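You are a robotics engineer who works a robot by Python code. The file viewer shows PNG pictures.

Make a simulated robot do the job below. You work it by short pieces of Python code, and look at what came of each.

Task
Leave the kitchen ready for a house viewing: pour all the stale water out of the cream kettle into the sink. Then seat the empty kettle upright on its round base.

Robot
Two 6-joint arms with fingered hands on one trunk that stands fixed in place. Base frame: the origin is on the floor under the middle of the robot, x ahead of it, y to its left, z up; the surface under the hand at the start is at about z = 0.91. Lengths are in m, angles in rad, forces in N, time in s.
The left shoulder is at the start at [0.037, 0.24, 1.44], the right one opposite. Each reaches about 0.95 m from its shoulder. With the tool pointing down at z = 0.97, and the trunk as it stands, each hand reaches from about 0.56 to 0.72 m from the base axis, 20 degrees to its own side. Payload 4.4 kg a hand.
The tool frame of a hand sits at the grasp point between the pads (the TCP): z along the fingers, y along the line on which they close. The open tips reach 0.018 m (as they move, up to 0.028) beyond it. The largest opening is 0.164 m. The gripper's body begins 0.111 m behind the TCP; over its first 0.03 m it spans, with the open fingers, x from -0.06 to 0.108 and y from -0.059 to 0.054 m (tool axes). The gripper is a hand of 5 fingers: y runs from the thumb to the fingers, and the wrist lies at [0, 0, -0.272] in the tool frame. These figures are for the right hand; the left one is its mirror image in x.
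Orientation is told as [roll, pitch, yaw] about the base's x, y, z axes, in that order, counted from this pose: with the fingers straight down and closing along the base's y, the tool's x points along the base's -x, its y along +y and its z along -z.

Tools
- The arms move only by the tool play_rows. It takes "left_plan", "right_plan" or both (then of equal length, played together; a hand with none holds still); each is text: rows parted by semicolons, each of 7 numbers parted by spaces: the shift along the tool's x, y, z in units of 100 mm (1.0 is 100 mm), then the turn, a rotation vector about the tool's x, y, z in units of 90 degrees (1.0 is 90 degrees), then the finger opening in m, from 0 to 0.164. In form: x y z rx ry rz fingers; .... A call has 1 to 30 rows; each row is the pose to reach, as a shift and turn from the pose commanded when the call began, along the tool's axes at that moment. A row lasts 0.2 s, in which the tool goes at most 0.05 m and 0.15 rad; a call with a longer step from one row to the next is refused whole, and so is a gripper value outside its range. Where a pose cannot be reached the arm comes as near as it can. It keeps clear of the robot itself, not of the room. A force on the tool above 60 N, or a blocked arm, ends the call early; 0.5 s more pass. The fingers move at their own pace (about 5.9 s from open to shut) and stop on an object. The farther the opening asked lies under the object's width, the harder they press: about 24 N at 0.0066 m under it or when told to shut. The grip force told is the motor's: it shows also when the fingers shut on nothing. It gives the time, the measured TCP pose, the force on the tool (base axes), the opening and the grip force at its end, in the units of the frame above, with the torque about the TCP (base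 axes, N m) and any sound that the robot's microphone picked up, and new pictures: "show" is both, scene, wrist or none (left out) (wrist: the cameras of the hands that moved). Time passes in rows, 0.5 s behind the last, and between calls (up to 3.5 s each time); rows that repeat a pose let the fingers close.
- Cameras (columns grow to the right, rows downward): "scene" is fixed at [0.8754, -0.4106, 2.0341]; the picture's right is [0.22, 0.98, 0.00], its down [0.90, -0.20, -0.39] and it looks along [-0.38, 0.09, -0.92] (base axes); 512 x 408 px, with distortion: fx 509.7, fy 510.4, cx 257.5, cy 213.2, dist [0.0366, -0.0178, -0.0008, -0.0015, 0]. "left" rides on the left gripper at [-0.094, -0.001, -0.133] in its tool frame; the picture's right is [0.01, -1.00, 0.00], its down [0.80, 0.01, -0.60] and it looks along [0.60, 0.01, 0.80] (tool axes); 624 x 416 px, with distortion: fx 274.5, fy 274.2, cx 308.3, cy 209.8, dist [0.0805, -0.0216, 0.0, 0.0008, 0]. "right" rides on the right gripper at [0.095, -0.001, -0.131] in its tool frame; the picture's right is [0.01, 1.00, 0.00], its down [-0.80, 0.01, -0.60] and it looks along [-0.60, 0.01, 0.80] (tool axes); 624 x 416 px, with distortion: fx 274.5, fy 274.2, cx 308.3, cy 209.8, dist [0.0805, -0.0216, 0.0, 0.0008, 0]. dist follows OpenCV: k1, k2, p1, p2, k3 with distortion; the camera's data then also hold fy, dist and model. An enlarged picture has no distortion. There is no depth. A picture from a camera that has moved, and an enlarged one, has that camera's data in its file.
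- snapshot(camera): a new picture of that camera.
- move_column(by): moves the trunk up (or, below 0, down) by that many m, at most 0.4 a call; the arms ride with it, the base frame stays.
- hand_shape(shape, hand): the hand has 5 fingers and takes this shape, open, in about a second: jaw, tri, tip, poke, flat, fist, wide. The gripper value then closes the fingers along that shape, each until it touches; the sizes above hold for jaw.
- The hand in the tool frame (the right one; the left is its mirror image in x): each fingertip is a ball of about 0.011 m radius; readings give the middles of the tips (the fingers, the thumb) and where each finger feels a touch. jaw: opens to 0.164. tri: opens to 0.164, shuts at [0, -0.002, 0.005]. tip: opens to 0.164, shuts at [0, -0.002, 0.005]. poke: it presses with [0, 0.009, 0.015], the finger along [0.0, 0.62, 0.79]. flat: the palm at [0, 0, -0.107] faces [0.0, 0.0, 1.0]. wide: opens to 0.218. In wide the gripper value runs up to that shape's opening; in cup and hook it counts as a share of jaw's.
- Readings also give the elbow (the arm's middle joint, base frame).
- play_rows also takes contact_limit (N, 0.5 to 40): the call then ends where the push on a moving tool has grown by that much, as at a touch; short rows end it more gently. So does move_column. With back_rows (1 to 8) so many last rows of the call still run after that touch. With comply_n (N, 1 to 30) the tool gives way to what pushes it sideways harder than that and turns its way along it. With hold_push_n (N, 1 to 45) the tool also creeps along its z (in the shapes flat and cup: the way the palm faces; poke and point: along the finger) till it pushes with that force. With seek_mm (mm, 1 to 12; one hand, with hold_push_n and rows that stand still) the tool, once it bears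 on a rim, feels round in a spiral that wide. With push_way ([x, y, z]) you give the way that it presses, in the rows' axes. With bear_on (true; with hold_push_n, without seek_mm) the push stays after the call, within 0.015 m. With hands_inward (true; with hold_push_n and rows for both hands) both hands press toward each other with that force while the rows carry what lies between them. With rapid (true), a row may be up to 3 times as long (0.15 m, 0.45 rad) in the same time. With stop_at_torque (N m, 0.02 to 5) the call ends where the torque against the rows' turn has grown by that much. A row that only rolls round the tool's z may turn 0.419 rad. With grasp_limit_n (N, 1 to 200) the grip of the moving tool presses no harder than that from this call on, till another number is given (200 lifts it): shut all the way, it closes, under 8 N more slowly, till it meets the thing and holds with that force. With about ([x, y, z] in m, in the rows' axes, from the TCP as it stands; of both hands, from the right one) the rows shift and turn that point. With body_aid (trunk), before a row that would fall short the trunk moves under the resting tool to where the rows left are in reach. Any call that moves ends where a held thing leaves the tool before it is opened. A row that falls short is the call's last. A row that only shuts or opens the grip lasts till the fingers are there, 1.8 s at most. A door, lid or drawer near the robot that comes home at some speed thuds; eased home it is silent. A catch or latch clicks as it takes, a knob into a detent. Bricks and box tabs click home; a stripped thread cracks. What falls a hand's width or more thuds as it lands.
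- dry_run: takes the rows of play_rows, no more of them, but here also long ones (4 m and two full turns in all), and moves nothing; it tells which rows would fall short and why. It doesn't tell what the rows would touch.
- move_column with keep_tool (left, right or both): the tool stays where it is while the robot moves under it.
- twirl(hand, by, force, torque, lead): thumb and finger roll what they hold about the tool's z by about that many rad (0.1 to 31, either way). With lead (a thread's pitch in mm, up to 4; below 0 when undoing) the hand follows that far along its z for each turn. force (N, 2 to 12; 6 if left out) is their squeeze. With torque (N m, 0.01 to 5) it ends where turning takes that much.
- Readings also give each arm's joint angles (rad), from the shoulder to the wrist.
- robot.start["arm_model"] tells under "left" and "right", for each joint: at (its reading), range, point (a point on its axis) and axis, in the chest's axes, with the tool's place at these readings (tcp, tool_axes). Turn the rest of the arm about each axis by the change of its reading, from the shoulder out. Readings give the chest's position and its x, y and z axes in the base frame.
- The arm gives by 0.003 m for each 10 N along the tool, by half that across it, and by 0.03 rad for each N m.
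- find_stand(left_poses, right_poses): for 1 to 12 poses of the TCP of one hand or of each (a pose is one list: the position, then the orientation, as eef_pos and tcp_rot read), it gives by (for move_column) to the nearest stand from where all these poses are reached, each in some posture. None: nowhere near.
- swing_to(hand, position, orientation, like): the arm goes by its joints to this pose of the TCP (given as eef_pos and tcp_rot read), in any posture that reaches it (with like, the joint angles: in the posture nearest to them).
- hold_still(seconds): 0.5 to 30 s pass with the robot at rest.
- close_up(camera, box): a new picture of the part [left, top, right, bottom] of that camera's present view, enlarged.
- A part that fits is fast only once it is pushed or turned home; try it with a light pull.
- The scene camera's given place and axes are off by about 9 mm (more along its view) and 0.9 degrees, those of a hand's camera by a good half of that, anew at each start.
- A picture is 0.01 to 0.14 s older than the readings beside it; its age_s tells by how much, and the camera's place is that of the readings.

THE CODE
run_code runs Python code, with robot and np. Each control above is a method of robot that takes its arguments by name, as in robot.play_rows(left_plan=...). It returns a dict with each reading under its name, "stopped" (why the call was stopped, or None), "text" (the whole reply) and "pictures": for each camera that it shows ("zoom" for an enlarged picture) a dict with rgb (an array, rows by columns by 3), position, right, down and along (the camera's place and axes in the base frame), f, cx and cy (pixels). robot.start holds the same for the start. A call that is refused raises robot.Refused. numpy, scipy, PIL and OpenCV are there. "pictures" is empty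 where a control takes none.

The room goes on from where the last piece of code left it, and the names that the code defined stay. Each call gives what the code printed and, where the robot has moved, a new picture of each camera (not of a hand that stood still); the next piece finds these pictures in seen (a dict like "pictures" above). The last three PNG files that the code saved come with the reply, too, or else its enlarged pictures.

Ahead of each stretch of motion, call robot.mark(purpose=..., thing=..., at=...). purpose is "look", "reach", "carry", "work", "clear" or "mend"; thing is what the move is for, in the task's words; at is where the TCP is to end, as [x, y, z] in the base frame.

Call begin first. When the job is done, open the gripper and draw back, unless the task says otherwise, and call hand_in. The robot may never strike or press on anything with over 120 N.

Request:
begin()

```text
The code runs in /workdir/runs/start0.
time_s: 0.0
left_eef_pos: [0.6544, 0.241, 1.0068]
left_tcp_rot: [0.002, -0.001, 0.0]
left_ft_force: [-0.3, 0.2, -0.1]
left_wrist_torque: [-0.03, 0.02, 0.01]
left_finger_gap: 0.164
left_grip_force: 0.1
left_shape: jaw
left_fingertips: [[-0.0432, 0.0935, 0.0065], [-0.0143, 0.0936, 0.0057], [0.0149, 0.0933, 0.0062], [0.0433, 0.0929, 0.0058], [-0.0002, -0.0974, 0.0031]]
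left_joint angles: [0.859, 0.223, 0.0, 0.979, 0.257, -1.808, 1.695]
left_elbow: [0.3212, 0.2738, 1.2334]
right_eef_pos: [0.3818, -0.4953, 1.2771]
right_tcp_rot: [-0.002, 0.001, 0.001]
right_ft_force: [0.5, 0.3, 0.0]
right_wrist_torque: [0.02, -0.03, 0.03]
right_finger_gap: 0.164
right_grip_force: 0.1
right_shape: jaw
right_fingertips: [[0.0434, 0.0934, 0.0074], [0.014, 0.0929, 0.0069], [-0.0137, 0.0934, 0.0072], [-0.0432, 0.0929, 0.0072], [-0.0004, -0.0963, 0.0041]]
right_joint angles: [-0.068, 2.105, 0.0, 1.89, -1.08, 1.342, 1.831]
right_elbow: [0.0565, -0.5488, 1.6126]
trunk travel left (down, up): [-0.685, 0.057]
chest position: [0.0087, -0.0033, 1.432]
chest axes: [[1.0, 0.0002, -0.0068], [-0.0002, 1.0, 0.002], [0.0068, -0.002, 1.0]]
at 0 s; pictures: scene, right, left
```

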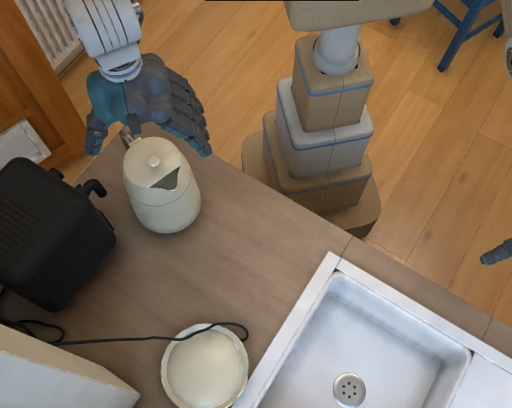

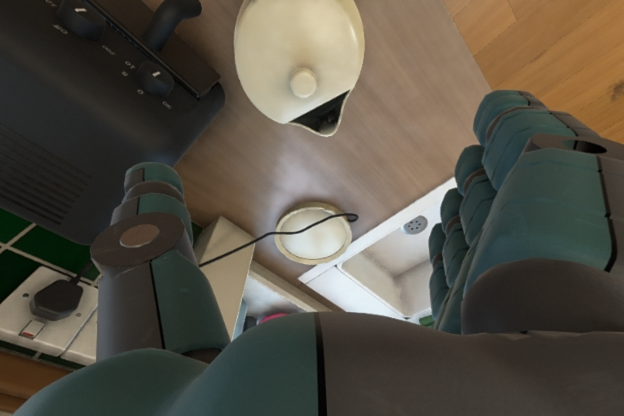

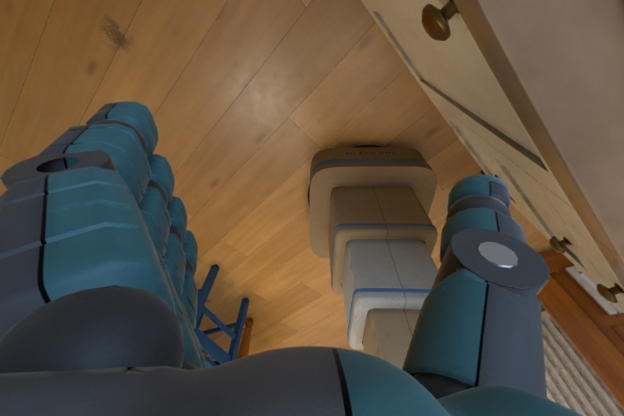

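```python
from PIL import Image
import json
print(robot.start.keys())
for k,v in robot.start.items():
    if k not in('pictures','text'): print(k,v)
for c,p in robot.start['pictures'].items():
    print(c,{k:v for k,v in p.items() if k!='rgb'})
def save(p,name,scale=1):
    im=Image.fromarray(np.asarray(p['rgb']).astype(np.uint8))
    if scale!=1: im=im.resize((int(im.width*scale),int(im.height*scale)),Image.LANCZOS)
    im.save(name)
z1=robot.close_up(camera='scene',box=[90,100,240,250])
z2=robot.close_up(camera='scene',box=[130,290,280,408])
z3=robot.close_up(camera='scene',box=[0,260,180,408])
for i,z in enumerate([z1,z2,z3]):
    p=z['pictures']['zoom']; print(p['rgb'].shape,{k:v for k,v in p.items() if k!='rgb'})
    save(p,f'z{i}.png')
```

```text
dict_keys(['stopped', 'text', 'time_s', 'left_eef_pos', 'left_tcp_rot', 'left_ft_force', 'left_wrist_torque', 'left_finger_gap', 'left_grip_force', 'left_shape', 'left_fingertips', 'left_joint angles', 'left_elbow', 'right_eef_pos', 'right_tcp_rot', 'right_ft_force', 'right_wrist_torque', 'right_finger_gap', 'right_grip_force', 'right_shape', 'right_fingertips', 'right_joint angles', 'right_elbow', 'trunk travel left (down, up)', 'chest position', 'chest axes', 'pictures', 'arm_model'])
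stopped None
time_s 0.0
left_eef_pos [0.6544, 0.241, 1.0068]
left_tcp_rot [0.002, -0.001, 0.0]
left_ft_force [-0.3, 0.2, -0.1]
left_wrist_torque [-0.03, 0.02, 0.01]
left_finger_gap 0.164
left_grip_force 0.1
left_shape jaw
left_fingertips [[-0.0432, 0.0935, 0.0065], [-0.0143, 0.0936, 0.0057], [0.0149, 0.0933, 0.0062], [0.0433, 0.0929, 0.0058], [-0.0002, -0.0974, 0.0031]]
left_joint angles [0.859, 0.223, 0.0, 0.979, 0.257, -1.808, 1.695]
left_elbow [0.3212, 0.2738, 1.2334]
right_eef_pos [0.3818, -0.4953, 1.2771]
right_tcp_rot [-0.002, 0.001, 0.001]
right_ft_force [0.5, 0.3, 0.0]
right_wrist_torque [0.02, -0.03, 0.03]
right_finger_gap 0.164
right_grip_force 0.1
right_shape jaw
right_fingertips [[0.0434, 0.0934, 0.0074], [0.014, 0.0929, 0.0069], [-0.0137, 0.0934, 0.0072], [-0.0432, 0.0929, 0.0072], [-0.0004, -0.0963, 0.0041]]
right_joint angles [-0.068, 2.105, 0.0, 1.89, -1.08, 1.342, 1.831]
right_elbow [0.0565, -0.5488, 1.6126]
trunk travel left (down, up) [-0.685, 0.057]
chest position [0.0087, -0.0033, 1.432]
chest axes [[1.0, 0.0002, -0.0068], [-0.0002, 1.0, 0.002], [0.0068, -0.002, 1.0]]
arm_model {'left': {'at': [0.85905, 0.22323, 0.0, 0.97913, 0.25656, -1.80799, 1.69419], 'range': [[-1.15192, 2.96706], [-0.40143, 2.56563], [0.0, 0.0], [0.03491, 2.51327], [-2.86234, 2.86234], [-2.00713, 2.00713], [-3.00197, 3.00197]], 'point': [[0.0114, 0.1734, 0.0008], [0.0275, 0.2432, 0.0078], [0.108, 0.2557, -0.0602], [0.3158, 0.278, -0.1963], [0.4246, 0.2724, -0.1994], [0.638, 0.2461, -0.1446], [0.6387, 0.246, -0.1996]], 'axis': [[0.0018, -0.9559, -0.2936], [0.6488, -0.2223, 0.7277], [0.0, 0.0, 0.0], [-0.0566, -0.9678, -0.2452], [-0.9618, 0.1187, -0.2468], [-0.1227, -0.9924, 0.0008], [-0.012, 0.0022, 0.9999]], 'slides': [False, False, False, False, False, False, False], 'tcp': [0.6413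, 0.2455, -0.4166], 'tool_axes': [[-0.9999, -0.0004, -0.012], [-0.0003, 1.0, -0.0022], [0.012, -0.0022, -0.9999]]}, 'right': {'at': [-0.06754, 2.10504, 0.0, 1.89019, -1.08123, 1.34268, 1.83172], 'range': [[-1.15192, 2.96706], [-0.40143, 2.56563], [0.0, 0.0], [0.03491, 2.51327], [-2.86234, 2.86234], [-2.00713, 2.00713], [-3.00197, 3.00197]], 'point': [[0.0114, -0.1675, 0.0015], [0.01, -0.2394, 0.0017], [0.0113, -0.3306, 0.0558], [0.0452, -0.5441, 0.1804], [0.1538, -0.5432, 0.1723], [0.3633, -0.4876, 0.1244], [0.364, -0.4878, 0.0694]], 'axis': [[-0.0018, -0.9547, 0.2975], [-0.9981, 0.0201, 0.0584], [0.0, 0.0, 0.0], [0.0605, 0.5103, 0.8578], [0.9437, 0.2508, -0.2158], [-0.2586, 0.9659, -0.0082], [0.0124, -0.0051, -0.9999]], 'slides': [False, False, False, False, False, False, False], 'tcp': [0.3667, -0.489, -0.1476], 'tool_axes': [[-0.9999, -0.0008, -0.0124], [-0.0007, 1.0, -0.0051], [0.0124, -0.0051, -0.9999]]}}
scene {'position': array([ 0.8754, -0.4106,  2.0341]), 'right': array([0.2209, 0.9753, 0.    ]), 'down': array([ 0.8967, -0.2031, -0.3934]), 'along': array([-0.3836,  0.0869, -0.9194]), 'f': 509.7, 'cx': 257.5, 'cy': 213.2, 'fy': 510.4, 'dist': array([ 0.0366, -0.0178, -0.0008, -0.0015,  0.    ]), 'model': 'radial', 'age_s': 0.02}
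right {'position': array([ 0.2871, -0.4954,  1.408 ]), 'right': array([-1.240e-02,  9.999e-01,  6.000e-04]), 'down': array([0.8005, 0.0096, 0.5993]), 'along': array([ 0.5993,  0.0078, -0.8005]), 'f': 274.5, 'cx': 308.3, 'cy': 209.8, 'fy': 274.2, 'dist': array([ 0.0805, -0.0216,  0.    ,  0.0008,  0.    ]), 'model': 'radial', 'age_s': 0.023}
left {'position': array([0.7473, 0.2399, 1.1395]), 'right': array([-0.0127, -0.9999, -0.0019]), 'down': array([-0.8002,  0.009 ,  0.5997]), 'along': array([-0.5997,  0.0092, -0.8002]), 'f': 274.5, 'cx': 308.3, 'cy': 209.8, 'fy': 274.2, 'dist': array([ 0.0805, -0.0216,  0.    ,  0.0008,  0.    ]), 'model': 'radial', 'age_s': 0.03}
(410, 512, 3) {'position': array([ 0.8754, -0.4106,  2.0341]), 'right': array([0.2209, 0.9753, 0.    ]), 'down': array([ 0.8967, -0.2031, -0.3934]), 'along': array([-0.3836,  0.0869, -0.9194]), 'f': 1396.4, 'cx': 508.0, 'cy': 308.9, 'age_s': 0.02}
(410, 512, 3) {'position': array([ 0.8754, -0.4106,  2.0341]), 'right': array([0.2209, 0.9753, 0.    ]), 'down': array([ 0.8967, -0.2031, -0.3934]), 'along': array([-0.3836,  0.0869, -0.9194]), 'f': 1745.5, 'cx': 434.7, 'cy': -257.9, 'age_s': 0.02}
(410, 512, 3) {'position': array([ 0.8754, -0.4106,  2.0341]), 'right': array([0.2209, 0.9753, 0.    ]), 'down': array([ 0.8967, -0.2031, -0.3934]), 'along': array([-0.3836,  0.0869, -0.9194]), 'f': 1419.1, 'cx': 717.8, 'cy': -129.3, 'age_s': 0.02}
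at 0 s; pictures: z0.png, z1.png, z2.png
```

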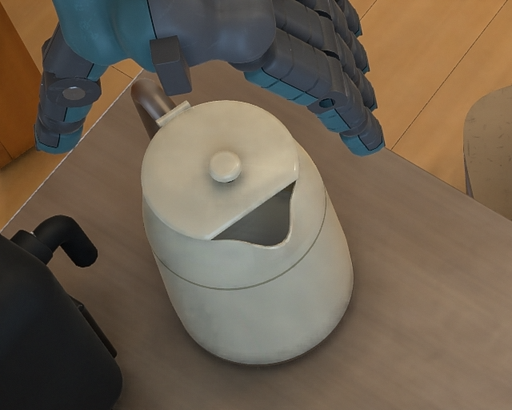

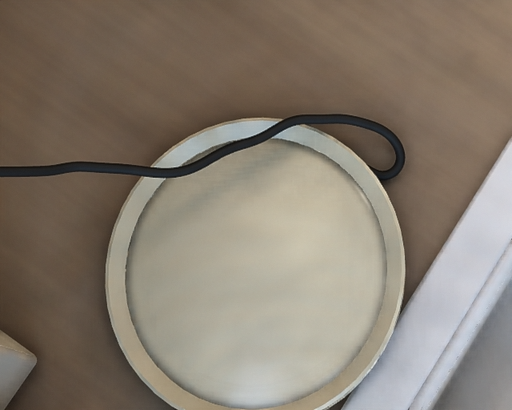

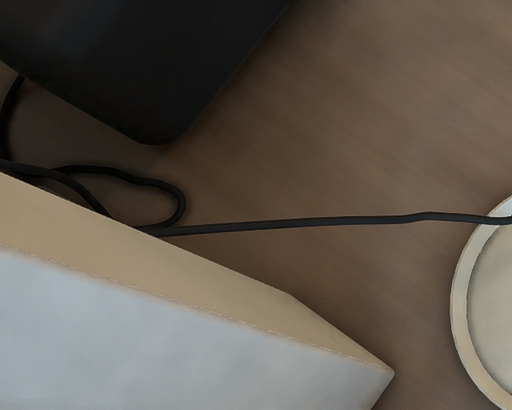

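```python
z4=robot.close_up(camera='right',box=[250,180,380,280])
z5=robot.close_up(camera='right',box=[200,0,410,150])
z6=robot.close_up(camera='scene',box=[105,110,175,170])
for i,z in enumerate([z4,z5,z6]):
    p=z['pictures']['zoom']; print(p['rgb'].shape,{k:v for k,v in p.items() if k!='rgb'})
    save(p,f'z{i}.png',1.6)
```

```text
(414, 624, 3) {'position': array([ 0.2871, -0.4954,  1.408 ]), 'right': array([-1.240e-02,  9.999e-01,  6.000e-04]), 'down': array([0.8005, 0.0096, 0.5993]), 'along': array([ 0.5993,  0.0078, -0.8005]), 'f': 1139.3, 'cx': 284.7, 'cy': 123.5, 'age_s': 0.023}
(414, 624, 3) {'position': array([ 0.2871, -0.4954,  1.408 ]), 'right': array([-1.240e-02,  9.999e-01,  6.000e-04]), 'down': array([0.8005, 0.0096, 0.5993]), 'along': array([ 0.5993,  0.0078, -0.8005]), 'f': 791.8, 'cx': 321.4, 'cy': 583.9, 'age_s': 0.023}
(410, 512, 3) {'position': array([ 0.8754, -0.4106,  2.0341]), 'right': array([0.2209, 0.9753, 0.    ]), 'down': array([ 0.8967, -0.2031, -0.3934]), 'along': array([-0.3836,  0.0869, -0.9194]), 'f': 3493.0, 'cx': 1057.6, 'cy': 703.7, 'age_s': 0.02}
at 0 s; pictures: z0.png, z1.png, z2.png
```

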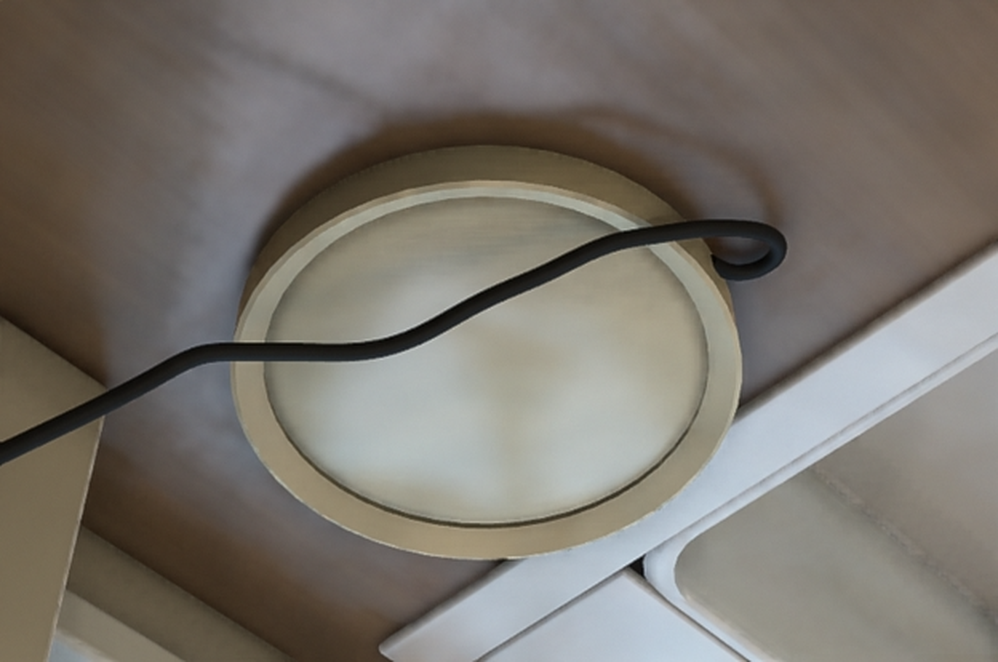

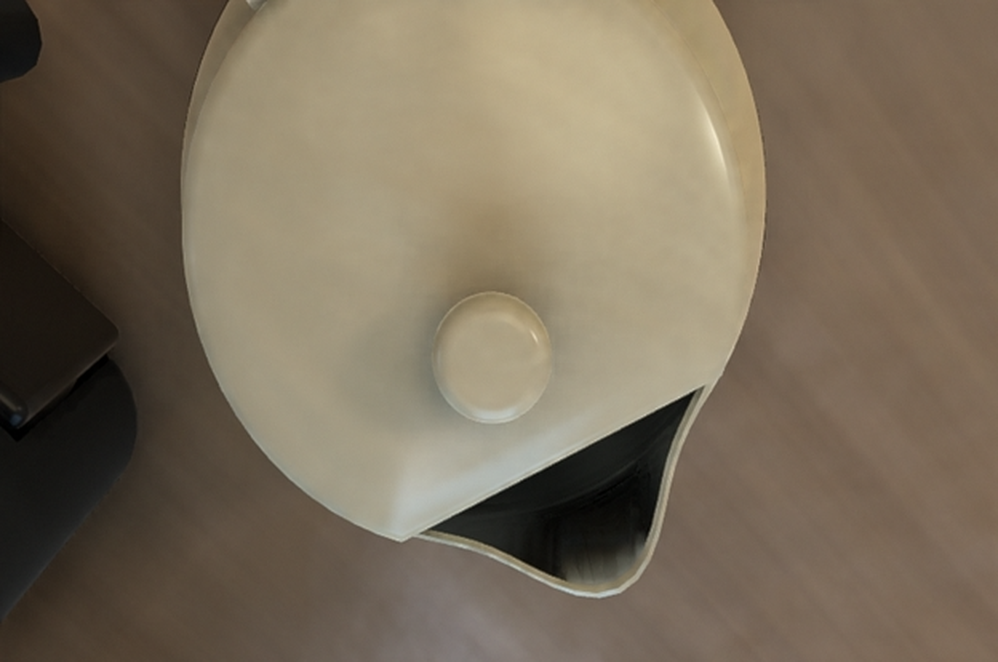

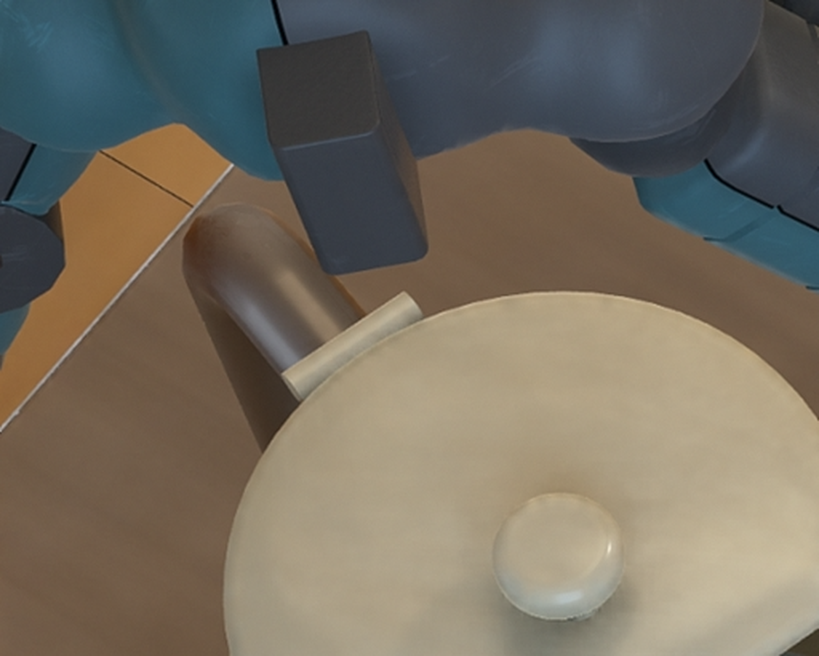

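```python
import cv2
from scipy.spatial.transform import Rotation as Rot
from scipy.optimize import least_squares
np.set_printoptions(precision=4,suppress=True,linewidth=150)
def ray(p,u,v):
    f=p['f'];fy=p.get('fy',f)
    if 'dist' in p and p['dist'] is not None:
        K=np.array([[f,0,p['cx']],[0,fy,p['cy']],[0,0,1.]])
        x,y=cv2.undistortPoints(np.array([[[u,v]]],float),K,np.array(p['dist'],float))[0,0]
    else: x,y=(u-p['cx'])/f,(v-p['cy'])/fy
    d=np.array(p['right'])*x+np.array(p['down'])*y+np.array(p['along'])
    return np.array(p['position']),d/np.linalg.norm(d)
def proj(p,X):
    X=np.atleast_2d(np.array(X,float))-np.array(p['position'])
    c=np.stack([X@p['right'],X@p['down'],X@p['along']],1)
    x=c[:,0]/c[:,2];y=c[:,1]/c[:,2]
    if 'dist' in p and p['dist'] is not None:
        k1,k2,p1,p2,k3=p['dist'];r2=x*x+y*y
        s=1+k1*r2+k2*r2*r2
        x,y=x*s+2*p1*x*y+p2*(r2+2*x*x),y*s+p1*(r2+2*y*y)+2*p2*x*y
    return np.stack([p['cx']+p['f']*x,p['cy']+p.get('fy',p['f'])*y],1)
def onz(p,u,v,z):
    o,d=ray(p,u,v);return o+d*(z-o[2])/d[2]
def tri(*obs):
    A=np.zeros((3,3));b=np.zeros(3);R=[]
    for p,u,v in obs:
        o,d=ray(p,u,v);M=np.eye(3)-np.outer(d,d);A+=M;b+=M@o;R.append((o,d))
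    X=np.linalg.solve(A,b)
    return X,[round(float(np.linalg.norm(np.cross(X-o,d))),4) for o,d in R]
Z=[None]+[z['pictures']['zoom'] for z in (z1,z2,z3,z4,z5,z6)]
S0=robot.start['pictures']['scene'];R0=robot.start['pictures']['right'];L0=robot.start['pictures']['left']
s=1.6
print('knob',tri((Z[6],558/s,550/s),(Z[5],492/s,358/s)))
print('spout',tri((Z[1],278,247),(Z[5],620/s,594/s)))
print('lid corner L',tri((Z[1],208,239),(Z[5],402/s,540/s)))
print('lid corner R',tri((Z[1],298,178),(Z[5],720/s,377/s)))
print('cord root',tri((Z[2],380,176),(Z[4],717/s,265/s)))
print('cord loop',tri((Z[2],400,155),(Z[4],779/s,245/s)))
print('cord bend1',tri((Z[2],295,120),(Z[4],612/s,242/s)))
print('cord bend2',tri((Z[2],180,172),(Z[4],385/s,349/s)))
print('cord bend3',tri((Z[2],78,166),(Z[4],205/s,352/s)))
print('drain',tri((S0,349,389),(R0,415,225)))
print('box corner',tri((Z[3],394,373),(Z[4],106/s,388/s)))
```

```text
knob (array([ 0.3459, -0.5005,  1.1409]), [0.0016, 0.0016])
spout (array([ 0.4053, -0.4725,  1.1134]), [0.0043, 0.0043])
lid corner L (array([ 0.3906, -0.5226,  1.1177]), [0.0025, 0.0025])
lid corner R (array([ 0.3545, -0.4515,  1.1171]), [0.0015, 0.0015])
cord root (array([ 0.6895, -0.4012,  0.9093]), [0.003, 0.003])
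cord loop (array([ 0.6791, -0.3836,  0.9114]), [0.0056, 0.0056])
cord bend1 (array([ 0.6505, -0.4445,  0.9465]), [0.0042, 0.0042])
cord bend2 (array([ 0.672 , -0.5166,  0.9749]), [0.0039, 0.0039])
cord bend3 (array([ 0.659 , -0.5718,  0.9918]), [0.0048, 0.0048])
drain (array([ 0.8287, -0.1713,  0.7587]), [0.0076, 0.0076])
box corner (array([ 0.7518, -0.6253,  0.9084]), [0.0059, 0.0059])
at 0 s; pictures: none, as the robot has not moved
```

```python
def cu(cam,box,name=None,scale=1.6):
    p=robot.close_up(camera=cam,box=box)['pictures']['zoom']
    if name: save(p,name,scale)
    return p
H1=cu('scene',[70,30,230,165],'z0.png',2)
H2=cu('scene',[230,220,512,408],'z1.png',2)
H3=cu('scene',[0,100,220,320],'z2.png',2)
for n,uv in dict(corner=(133,119),edge1=(243,174),edge2=(353,237),edge3=(492,318),end1=(73,183),sinkA=(329,252),sinkB=(233,406),bowlA=(334,269),bowlB=(473,352),bowlC=(256,408),bowlD=(449,408)).items():
    print(n,onz(S0,*uv,0.91))
```

```text
corner [ 0.0765 -0.5604  0.91  ]
edge1 [ 0.2955 -0.3161  0.91  ]
edge2 [ 0.5153 -0.0988  0.91  ]
edge3 [0.7636 0.1422 0.91  ]
end1 [ 0.2286 -0.7267  0.91  ]
sinkA [ 0.5386 -0.164   0.91  ]
sinkB [ 0.8156 -0.4485  0.91  ]
bowlA [ 0.5805 -0.1641  0.91  ]
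bowlB [0.8226 0.0739 0.91  ]
bowlC [ 0.8298 -0.4032  0.91  ]
bowlD [ 0.9163 -0.017   0.91  ]
at 0 s; pictures: z0.png, z1.png, z2.png
```

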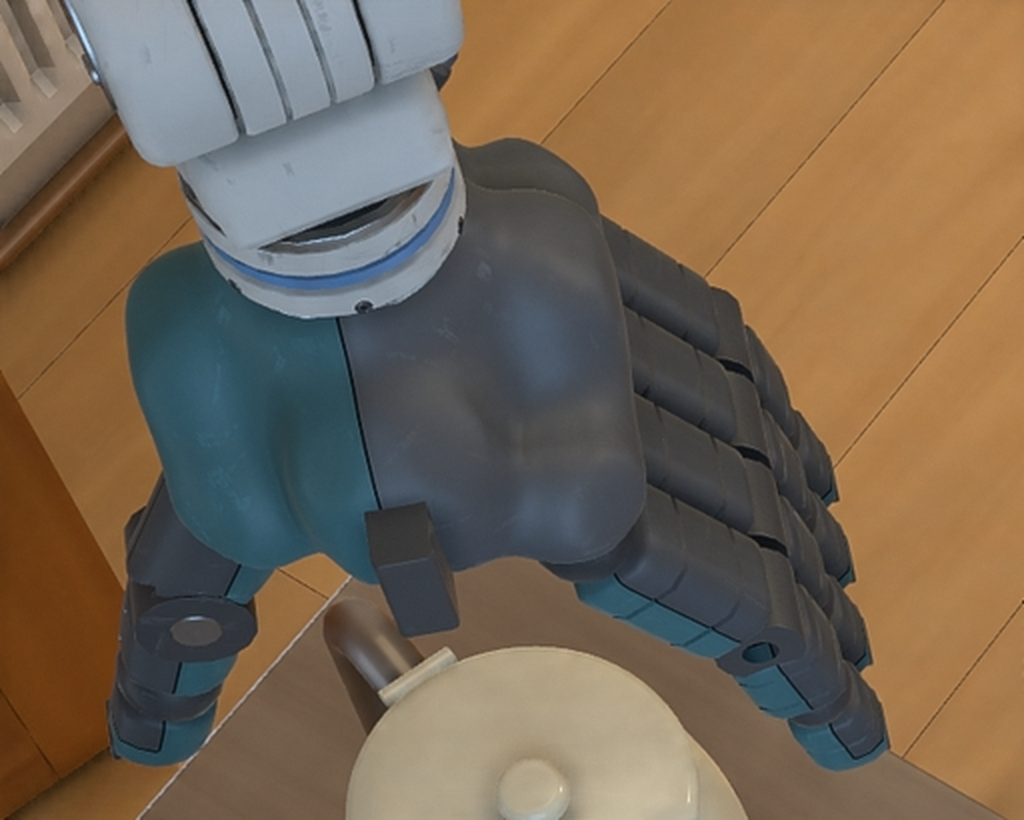

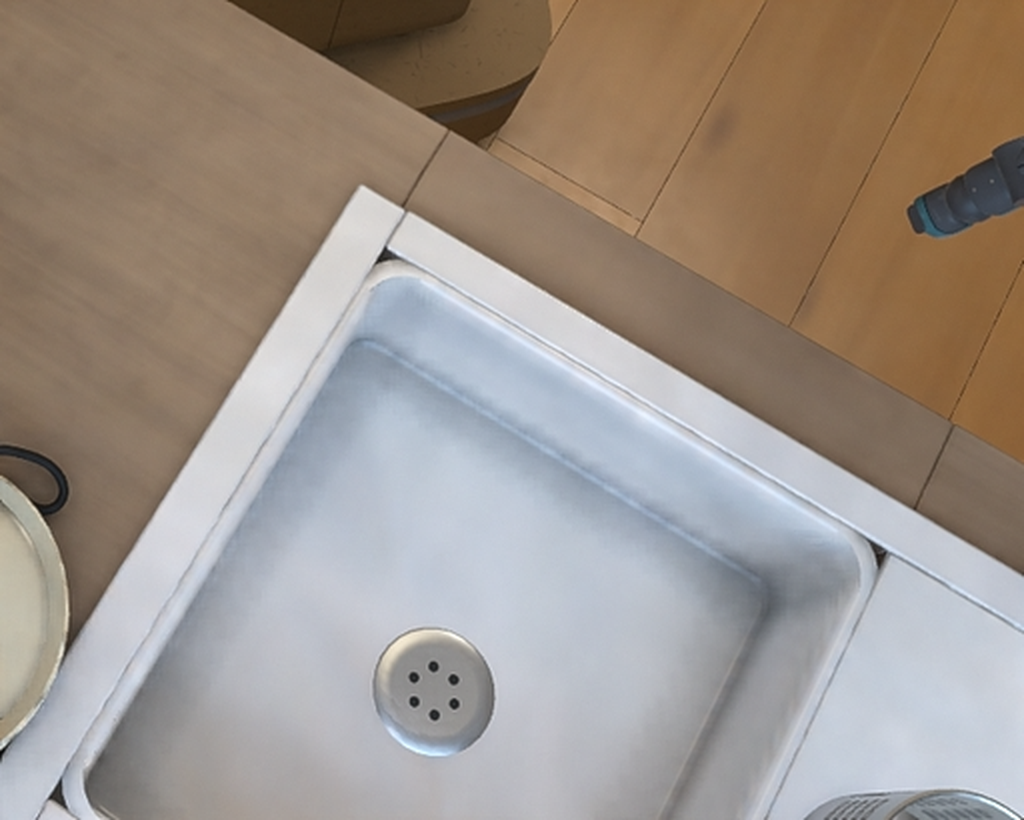

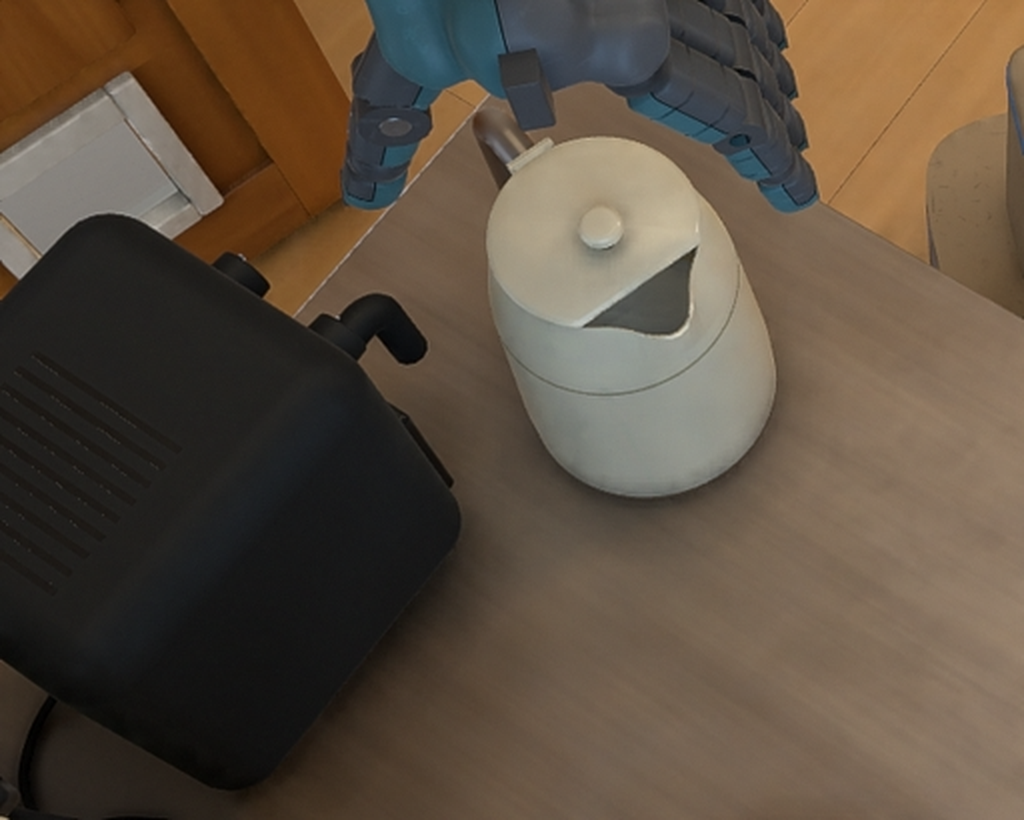

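```python
def onplane(p,u,v,n,c):
    o,d=ray(p,u,v);n=np.array(n,float);return o+d*(c-n@o)/(n@d)
tcp=np.array(robot.start['right_eef_pos'])
for n,uv,xo in [('pip',(760,652),0.055),('dip',(828,715),0.052),('tip',(848,742),0.046),('mcp',(600,545),0.055),('th ip',(196,630),0.014),('th dip',(165,695),0.01),('th tip',(160,728),0.0)]:
    X=onplane(H1,uv[0]/2,uv[1]/2,[1,0,0],tcp[0]+xo)-tcp; print(n,[-X[0],X[1],-X[2]])
print('tips proj',proj(H1,[tcp+[0.043,0.093,-0.007],tcp+[0,-0.096,-0.004]])*2)
for n,uv in dict(doorfloor=(84,153),doorfloor2=(58,172),skirt=(85,52),skirt2=(60,78)).items(): print(n,onz(S0,*uv,0))
print('door top-left edge at z=1',onz(S0,12,0,0.5),onz(S0,12,0,1.0))
print('fryer handle knee',tri((H3,382/2,310/2),(R0,181,2)))
print('fryer handle root',tri((H3,340/2,335/2),(R0,153,42)))
for z in (1.09,1.10,1.11): print('handle top',onz(Z[6],228/s,252/s,z),onz(Z[6],330/s,355/s,z),onz(Z[6],283/s,372/s,z),onz(Z[6],360/s,318/s,z))
a=cu('right',[300,160,470,340],'z0.png',1.6)
b=cu('right',[150,200,340,350],'z1.png',1.6)
c=cu('scene',[110,118,150,152],'z2.png',1.6)
```

```text
pip [np.float64(-0.05499999999999999), np.float64(0.07693963184788538), np.float64(-0.06303522468963063)]
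dip [np.float64(-0.05199999999999999), np.float64(0.09110615880369144), np.float64(-0.020757307880552966)]
tip [np.float64(-0.045999999999999985), np.float64(0.09524647013724163), np.float64(0.005628060465360907)]
mcp [np.float64(-0.05499999999999999), np.float64(0.04523120011026155), np.float64(-0.12305027380192746)]
th ip [np.float64(-0.014000000000000012), np.float64(-0.06542525407919247), np.float64(-0.05997744379731218)]
th dip [np.float64(-0.010000000000000064), np.float64(-0.08278608079947208), np.float64(-0.027018758764486117)]
th tip [np.float64(-5.551115123125783e-17), np.float64(-0.0922675080590441), np.float64(0.0037864672281608946)]
tips proj [[838.705  737.0918]
 [146.9071 731.1219]]
doorfloor [-0.4369 -0.9213  0.    ]
doorfloor2 [-0.3645 -1.0425  0.    ]
skirt [-1.0108 -0.8616  0.    ]
skirt2 [-0.8785 -0.9942  0.    ]
door top-left edge at z=1 [-0.8616 -1.0026  0.5   ] [-0.2955 -0.8097  1.    ]
fryer handle knee (array([ 0.2942, -0.6479,  1.0004]), [0.006, 0.006])
fryer handle root (array([ 0.3294, -0.6668,  1.0464]), [0.0015, 0.0015])
handle top [ 0.2353 -0.5612  1.09  ] [ 0.2631 -0.5446  1.09  ] [ 0.2648 -0.554   1.09  ] [ 0.256  -0.5378  1.09  ]
handle top [ 0.242  -0.5596  1.1   ] [ 0.2695 -0.5432  1.1   ] [ 0.2713 -0.5525  1.1   ] [ 0.2626 -0.5365  1.1   ]
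handle top [ 0.2488 -0.558   1.11  ] [ 0.276  -0.5418  1.11  ] [ 0.2778 -0.551   1.11  ] [ 0.2691 -0.5351  1.11  ]
at 0 s; pictures: z0.png, z1.png, z2.png
```

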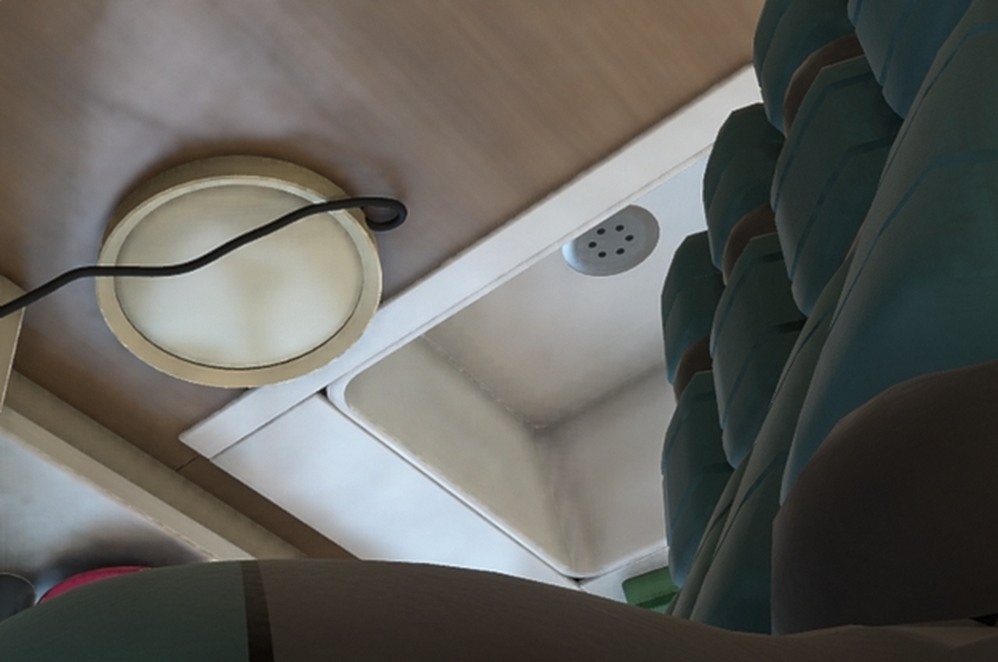

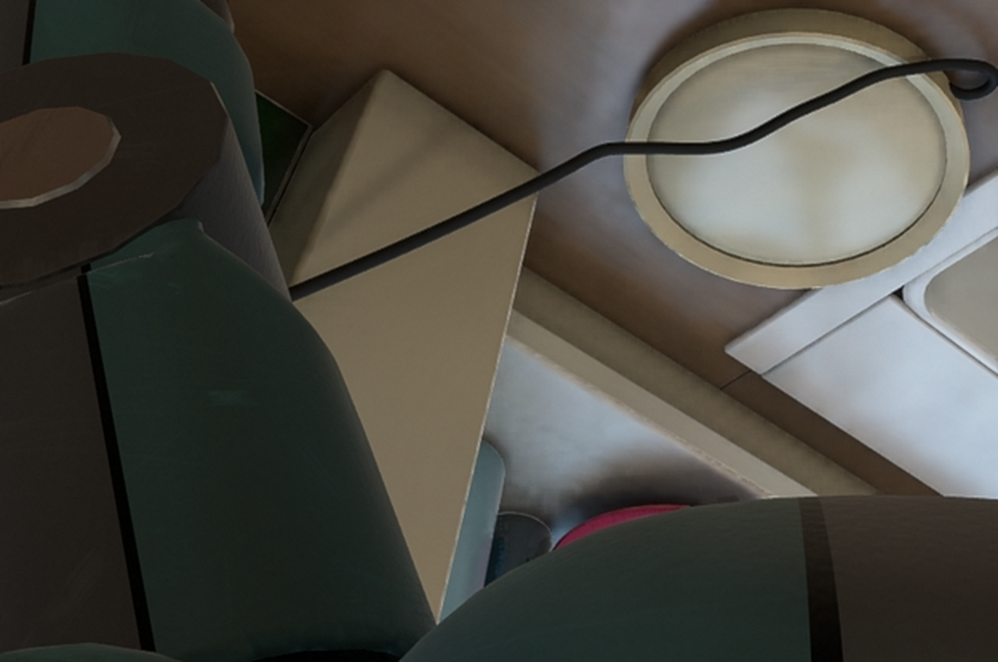

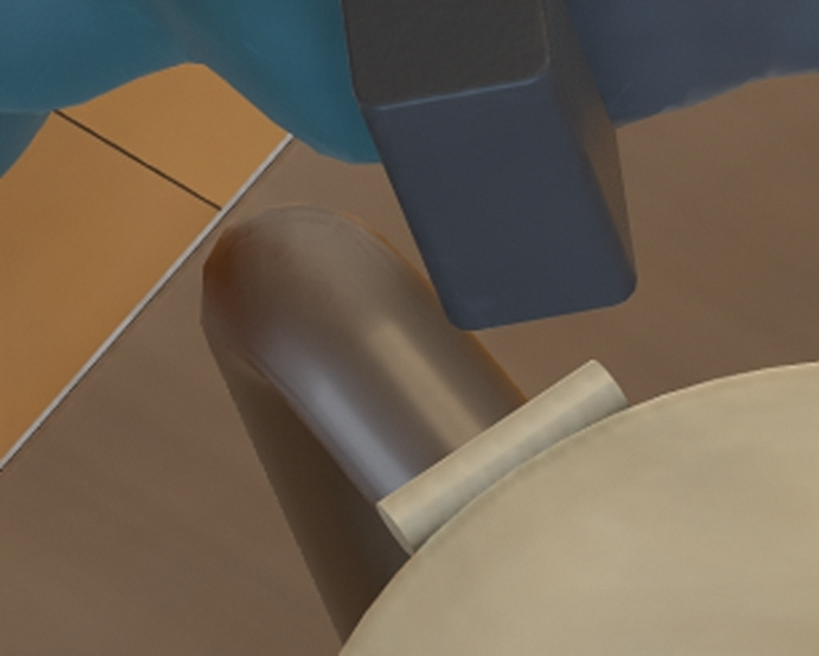

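```python
AM=robot.start['arm_model']['right']
def chest_of(r): return np.array(r['chest position']),np.array(r['chest axes']).T
CH=chest_of(robot.start)
def fk(q,ch=None,full=False):
    cp,cR=ch or CH
    R=np.eye(3);t=np.zeros(3);pts=[]
    for i in range(7):
        a=np.array(AM['axis'][i]);p=np.array(AM['point'][i])
        pts.append(cp+cR@(R@p+t))
        if np.linalg.norm(a)<.5: continue
        Ri=Rot.from_rotvec(a/np.linalg.norm(a)*(q[i]-AM['at'][i])).as_matrix()
        t=R@(p-Ri@p)+t;R=R@Ri
    P=cp+cR@(R@np.array(AM['tcp'])+t);Rt=cR@R@np.array(AM['tool_axes']).T
    return (P,Rt,np.array(pts)) if full else (P,Rt)
RD=np.diag([-1.,1,-1])
def rpy2R(r): return Rot.from_euler('xyz',r).as_matrix()@RD
def R2rpy(R): return Rot.from_matrix(R@RD).as_euler('xyz')
idx=[0,1,3,4,5,6];LO=np.array([AM['range'][i][0] for i in idx]);HI=np.array([AM['range'][i][1] for i in idx])
def ik(P,R,q0,ch=None):
    def f(x):
        q=np.zeros(7);q[idx]=x;p,r=fk(q,ch)
        return np.r_[p-P,0.3*Rot.from_matrix(r@R.T).as_rotvec()]
    s_=least_squares(f,np.clip(np.array(q0)[idx],LO+1e-4,HI-1e-4),bounds=(LO,HI))
    q=np.zeros(7);q[idx]=s_.x;return q,np.linalg.norm(s_.fun)
def allik(P,R,ch=None,n=25):
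    rng=np.random.default_rng(0);out=[]
    for _ in range(n):
        q0=np.zeros(7);q0[idx]=rng.uniform(LO,HI);q,e=ik(P,R,q0,ch)
        if e<1e-3 and not any(np.abs(q-o).max()<.02 for o in out): out.append(q)
    return out
def side(yaw,pitch=0):
    y=np.radians(yaw);p=np.radians(pitch)
    z=np.array([np.cos(y)*np.cos(p),np.sin(y)*np.cos(p),-np.sin(p)]);x=np.array([np.cos(y)*np.sin(p),np.sin(y)*np.sin(p),np.cos(p)])
    return np.stack([x,np.cross(z,x),z],1)
q0=np.array(robot.start['right_joint angles']);print(fk(q0,full=True))
for name,P,R in [('grasp',[0.345,-0.505,1.01],side(-90)),('pre',[0.345,-0.39,1.02],side(-90)),('place',[0.73,-0.475,1.04],side(-50)),('place2',[0.73,-0.475,1.04],side(-30))]:
    print(name)
    for q in allik(np.array(P),R): print('  ',q,'elbow',fk(q,full=True)[2][3])
# base circles
from scipy import ndimage
def circ(P):
    P=np.array(P);A=np.c_[2*P[:,:2],np.ones(len(P))];b=(P[:,:2]**2).sum(1);x=np.linalg.lstsq(A,b,rcond=None)[0];r=np.sqrt(x[2]+x[0]**2+x[1]**2)
    return np.r_[x[:2],r,np.std(np.linalg.norm(P[:,:2]-x[:2],axis=1))]
oS=[(106,270),(124,205),(200,132),(260,118),(345,145),(390,200),(405,265),(390,340),(340,402),(130,362),(170,405)]
iS=[(126,272),(140,213),(300,142),(360,188),(386,270),(365,345),(300,402),(200,398),(145,345)]
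oR=[(232,370),(262,280),(350,208),(480,180),(600,200),(710,280),(742,370),(700,470),(600,540),(490,558),(350,530),(260,455)]
iR=[(264,370),(300,270),(380,215),(480,196),(580,211),(680,285),(709,370),(680,450),(590,510),(490,527),(380,508),(295,450)]
for z in (0.925,0.935,0.945):
    print(z,circ([onz(Z[2],*p,z) for p in oS]),circ([onz(Z[4],p[0]/s,p[1]/s,z) for p in oR]),circ([onz(Z[2],*p,z) for p in iS]),circ([onz(Z[4],p[0]/s,p[1]/s,z) for p in iR]))
print('lid',circ([onz(Z[1],*p,1.117) for p in [(142,170),(152,205),(180,230),(208,239),(298,170),(285,130),(255,107),(220,100),(160,130)]]))
for z in (1.02,1.03,1.04,1.05): print('seam',z,circ([onz(Z[1],*p,z) for p in [(155,255),(180,277),(222,290),(260,285),(295,264),(318,235),(327,200)]]))
for z in (0.91,0.92,0.93): print('bottom',z,circ([onz(Z[1],*p,z) for p in [(190,335),(215,355),(255,365),(295,357),(330,333),(348,305),(354,275)]]))
```

```text
(array([ 0.3745, -0.4917,  1.2808]), array([[-1.    , -0.0011,  0.0056],
       [-0.0011,  1.    , -0.0017],
       [-0.0056, -0.0017, -1.    ]]), array([[ 0.0201, -0.1708,  1.4331],
       [ 0.0187, -0.2427,  1.4332],
       [ 0.0204, -0.334 ,  1.4871],
       [ 0.0553, -0.5478,  1.611 ],
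       [ 0.1638, -0.5469,  1.6021],
       [ 0.373 , -0.4912,  1.5528],
       [ 0.3733, -0.4912,  1.4978]]))
grasp
   [-0.0746 -0.0432  0.      1.5264  1.5259  1.551   0.1166] elbow [ 0.0242 -0.2278  1.0785]
pre
   [-0.0793 -0.3302  0.      1.4946  1.239   1.5725  0.1486] elbow [ 0.0263 -0.1285  1.0972]
   [-0.079  -0.3301  0.      1.4944 -1.9024 -1.5725 -2.9931] elbow [ 0.0264 -0.1285  1.0971]
place
   [0.5794 0.1484 0.     0.735  1.5426 0.9369 0.341 ] elbow [ 0.2488 -0.2721  1.1571]
   [ 0.5797  0.1484  0.      0.7344 -1.599  -0.9369 -2.8004] elbow [ 0.2489 -0.272   1.1572]
place2
   [0.3504 0.2558 0.     1.0558 1.5394 0.5203 0.3351] elbow [ 0.1775 -0.3223  1.1227]
   [ 0.3505  0.2557  0.      1.0555 -1.6021 -0.5202 -2.8066] elbow [ 0.1775 -0.3222  1.1227]
0.925 [ 0.7307 -0.4898  0.0918  0.0005] [ 0.7326 -0.4786  0.0912  0.0006] [ 0.7308 -0.4896  0.08    0.0008] [ 0.7274 -0.4787  0.0795  0.0008]
0.935 [ 0.732  -0.4891  0.0909  0.0005] [ 0.7233 -0.479   0.0893  0.0005] [ 0.7321 -0.4889  0.0793  0.0008] [ 0.7183 -0.4791  0.0779  0.0008]
0.945 [ 0.7333 -0.4884  0.0901  0.0005] [ 0.7141 -0.4793  0.0874  0.0005] [ 0.7334 -0.4882  0.0786  0.0008] [ 0.7092 -0.4794  0.0762  0.0008]
lid [ 0.3336 -0.5084  0.0579  0.0008]
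seam 1.02 [ 0.3136 -0.5122  0.075   0.0004]
seam 1.03 [ 0.3191 -0.5112  0.0743  0.0004]
seam 1.04 [ 0.3246 -0.5102  0.0735  0.0004]
seam 1.05 [ 0.3302 -0.5092  0.0728  0.0004]
bottom 0.91 [ 0.3316 -0.5091  0.0799  0.0002]
bottom 0.92 [ 0.3364 -0.5083  0.0791  0.0002]
bottom 0.93 [ 0.3413 -0.5074  0.0784  0.0002]
at 0 s; pictures: none, as the robot has not moved
```

```python
from PIL import ImageDraw
def overlay(p,name,scale=2,pts=(),curves=(),balls=()):
    im=Image.fromarray(np.asarray(p['rgb']).astype(np.uint8));im=im.resize((int(im.width*scale),int(im.height*scale)),Image.LANCZOS);d=ImageDraw.Draw(im)
    T=lambda X:(proj(p,X)+.5)*scale-.5
    for X in pts:
        u,v=T(X)[0];d.ellipse([u-2,v-2,u+2,v+2],fill='red')
    for C in curves:
        d.line([tuple(x) for x in T(C)],fill='red')
    for X,r in balls:
        n=np.array(X)-p['position'];n/=np.linalg.norm(n);a=np.cross(n,[0.1,0.2,1]);a/=np.linalg.norm(a);b=np.cross(n,a)
        d.line([tuple(x) for x in T([X+r*(a*np.cos(t)+b*np.sin(t)) for t in np.linspace(0,6.283,40)])],fill='yellow')
    im.save(name)
def pose(r): return np.array(r['right_eef_pos']),rpy2R(r['right_tcp_rot'])
def tipsW(r):
    P,R=pose(r);return [P+R@np.array(t) for t in r['right_fingertips']]
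overlay(R0,'z0.png',2,balls=[(t,0.011) for t in tipsW(robot.start)])
overlay(H1,'z1.png',2,balls=[(t,0.011) for t in tipsW(robot.start)])
Pl=np.array(robot.start['left_eef_pos']);Rl=rpy2R(robot.start['left_tcp_rot'])
overlay(H2,'z2.png',2,balls=[(Pl+Rl@np.array(robot.start['left_fingertips'][4]),0.011)])
Pt=np.array([0.342,-0.485,1.25]);Rt=side(-88)
sol=allik(Pt,Rt);print(sol)
qt=[q for q in sol if q[5]>0 and q[1]<1][0]
hp=np.array([[x,y,z] for x,y,z in [(.054,.133,0),(-.054,.133,0),(0,-.138,0),(.064,.06,-.11),(-.064,.06,-.11),(-.064,-.06,-.11),(.108,0,-.13)]])
for t in np.linspace(0,1,11):
    P,R,pts=fk(q0+(qt-q0)*t,full=True);W=P+hp@R.T
    print(round(t,1),P,'z',R[:,2],'low',W[W[:,2].argmin()],'elbow',pts[3],'wrist',pts[5])
print(robot.find_stand(right_poses=[list(Pt)+list(R2rpy(Rt)),[0.342,-0.497,1.005]+list(R2rpy(Rt)),[0.73,-0.48,1.03]+list(R2rpy(side(-40)))])['text'])
```

```text
[array([ 0.0004, -0.1597,  0.    ,  2.2038,  1.462 ,  1.4487, -0.6287]), array([ 0.0007, -0.1596,  0.    ,  2.2038, -1.6794, -1.4487,  2.5127])]
0.0 [ 0.3745 -0.4917  1.2808] z [ 0.0056 -0.0017 -1.    ] low [ 0.3204 -0.3587  1.2803] elbow [ 0.0553 -0.5478  1.611 ] wrist [ 0.373  -0.4912  1.5528]
0.1 [ 0.3478 -0.3853  1.2518] z [-0.069   0.4467 -0.892 ] low [ 0.3749 -0.5054  1.1895] elbow [ 0.05   -0.5803  1.5384] wrist [ 0.3665 -0.5068  1.4945]
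0.2 [ 0.3243 -0.2912  1.2759] z [-0.1342  0.7967 -0.5893] low [ 0.3756 -0.3617  1.1689] elbow [ 0.0457 -0.5956  1.4603] wrist [ 0.3608 -0.5079  1.4362]
0.3 [ 0.3044 -0.2319  1.3378] z [-0.1893  0.9689 -0.1591] low [ 0.3761 -0.2373  1.22  ] elbow [ 0.0428 -0.593   1.3807] wrist [ 0.3558 -0.4955  1.3811]
0.4 [ 0.2887 -0.2197  1.4145] z [-0.2321  0.9245  0.3023] low [ 0.2396 -0.3358  1.3019] elbow [ 0.0411 -0.5725  1.3036] wrist [ 0.3517 -0.4712  1.3322]
0.5 [ 0.278  -0.2539  1.4802] z [-0.2585  0.6736  0.6924] low [ 0.2437 -0.2954  1.32  ] elbow [ 0.0408 -0.5352  1.2331] wrist [ 0.3482 -0.4372  1.2918]
0.6 [ 0.2738 -0.3217  1.5133] z [-0.2627  0.2725  0.9256] low [ 0.2512 -0.2746  1.3525] elbow [ 0.0417 -0.483   1.1727] wrist [ 0.3451 -0.3959  1.2614]
0.7 [ 0.2775 -0.4016  1.5013] z [-0.2383 -0.1893  0.9526] low [ 0.2781 -0.4616  1.374 ] elbow [ 0.0434 -0.4185  1.1256] wrist [ 0.3422 -0.3501  1.2421]
0.8 [ 0.2903 -0.4687  1.444 ] z [-0.1807 -0.6103  0.7713] low [ 0.2737 -0.4598  1.3045] elbow [ 0.0458 -0.345   1.0942] wrist [ 0.3393 -0.3026  1.2342]
0.9 [ 0.3121 -0.5011  1.3532] z [-0.0885 -0.9     0.4267] low [ 0.2738 -0.4296  1.2382] elbow [ 0.0484 -0.2663  1.08  ] wrist [ 0.336  -0.2562  1.2371]
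1.0 [ 0.342 -0.485  1.25 ] z [ 0.0349 -0.9994  0.    ] low [ 0.2782 -0.3772  1.186 ] elbow [ 0.0509 -0.1864  1.084 ] wrist [ 0.3323 -0.2131  1.25  ]
solution.py:74: UserWarning: Gimbal lock detected. Setting third angle to zero since it is not possible to uniquely determine all angles.
by: -0.2
at 0 s; pictures: scene, z0.png, z1.png, z2.png
```

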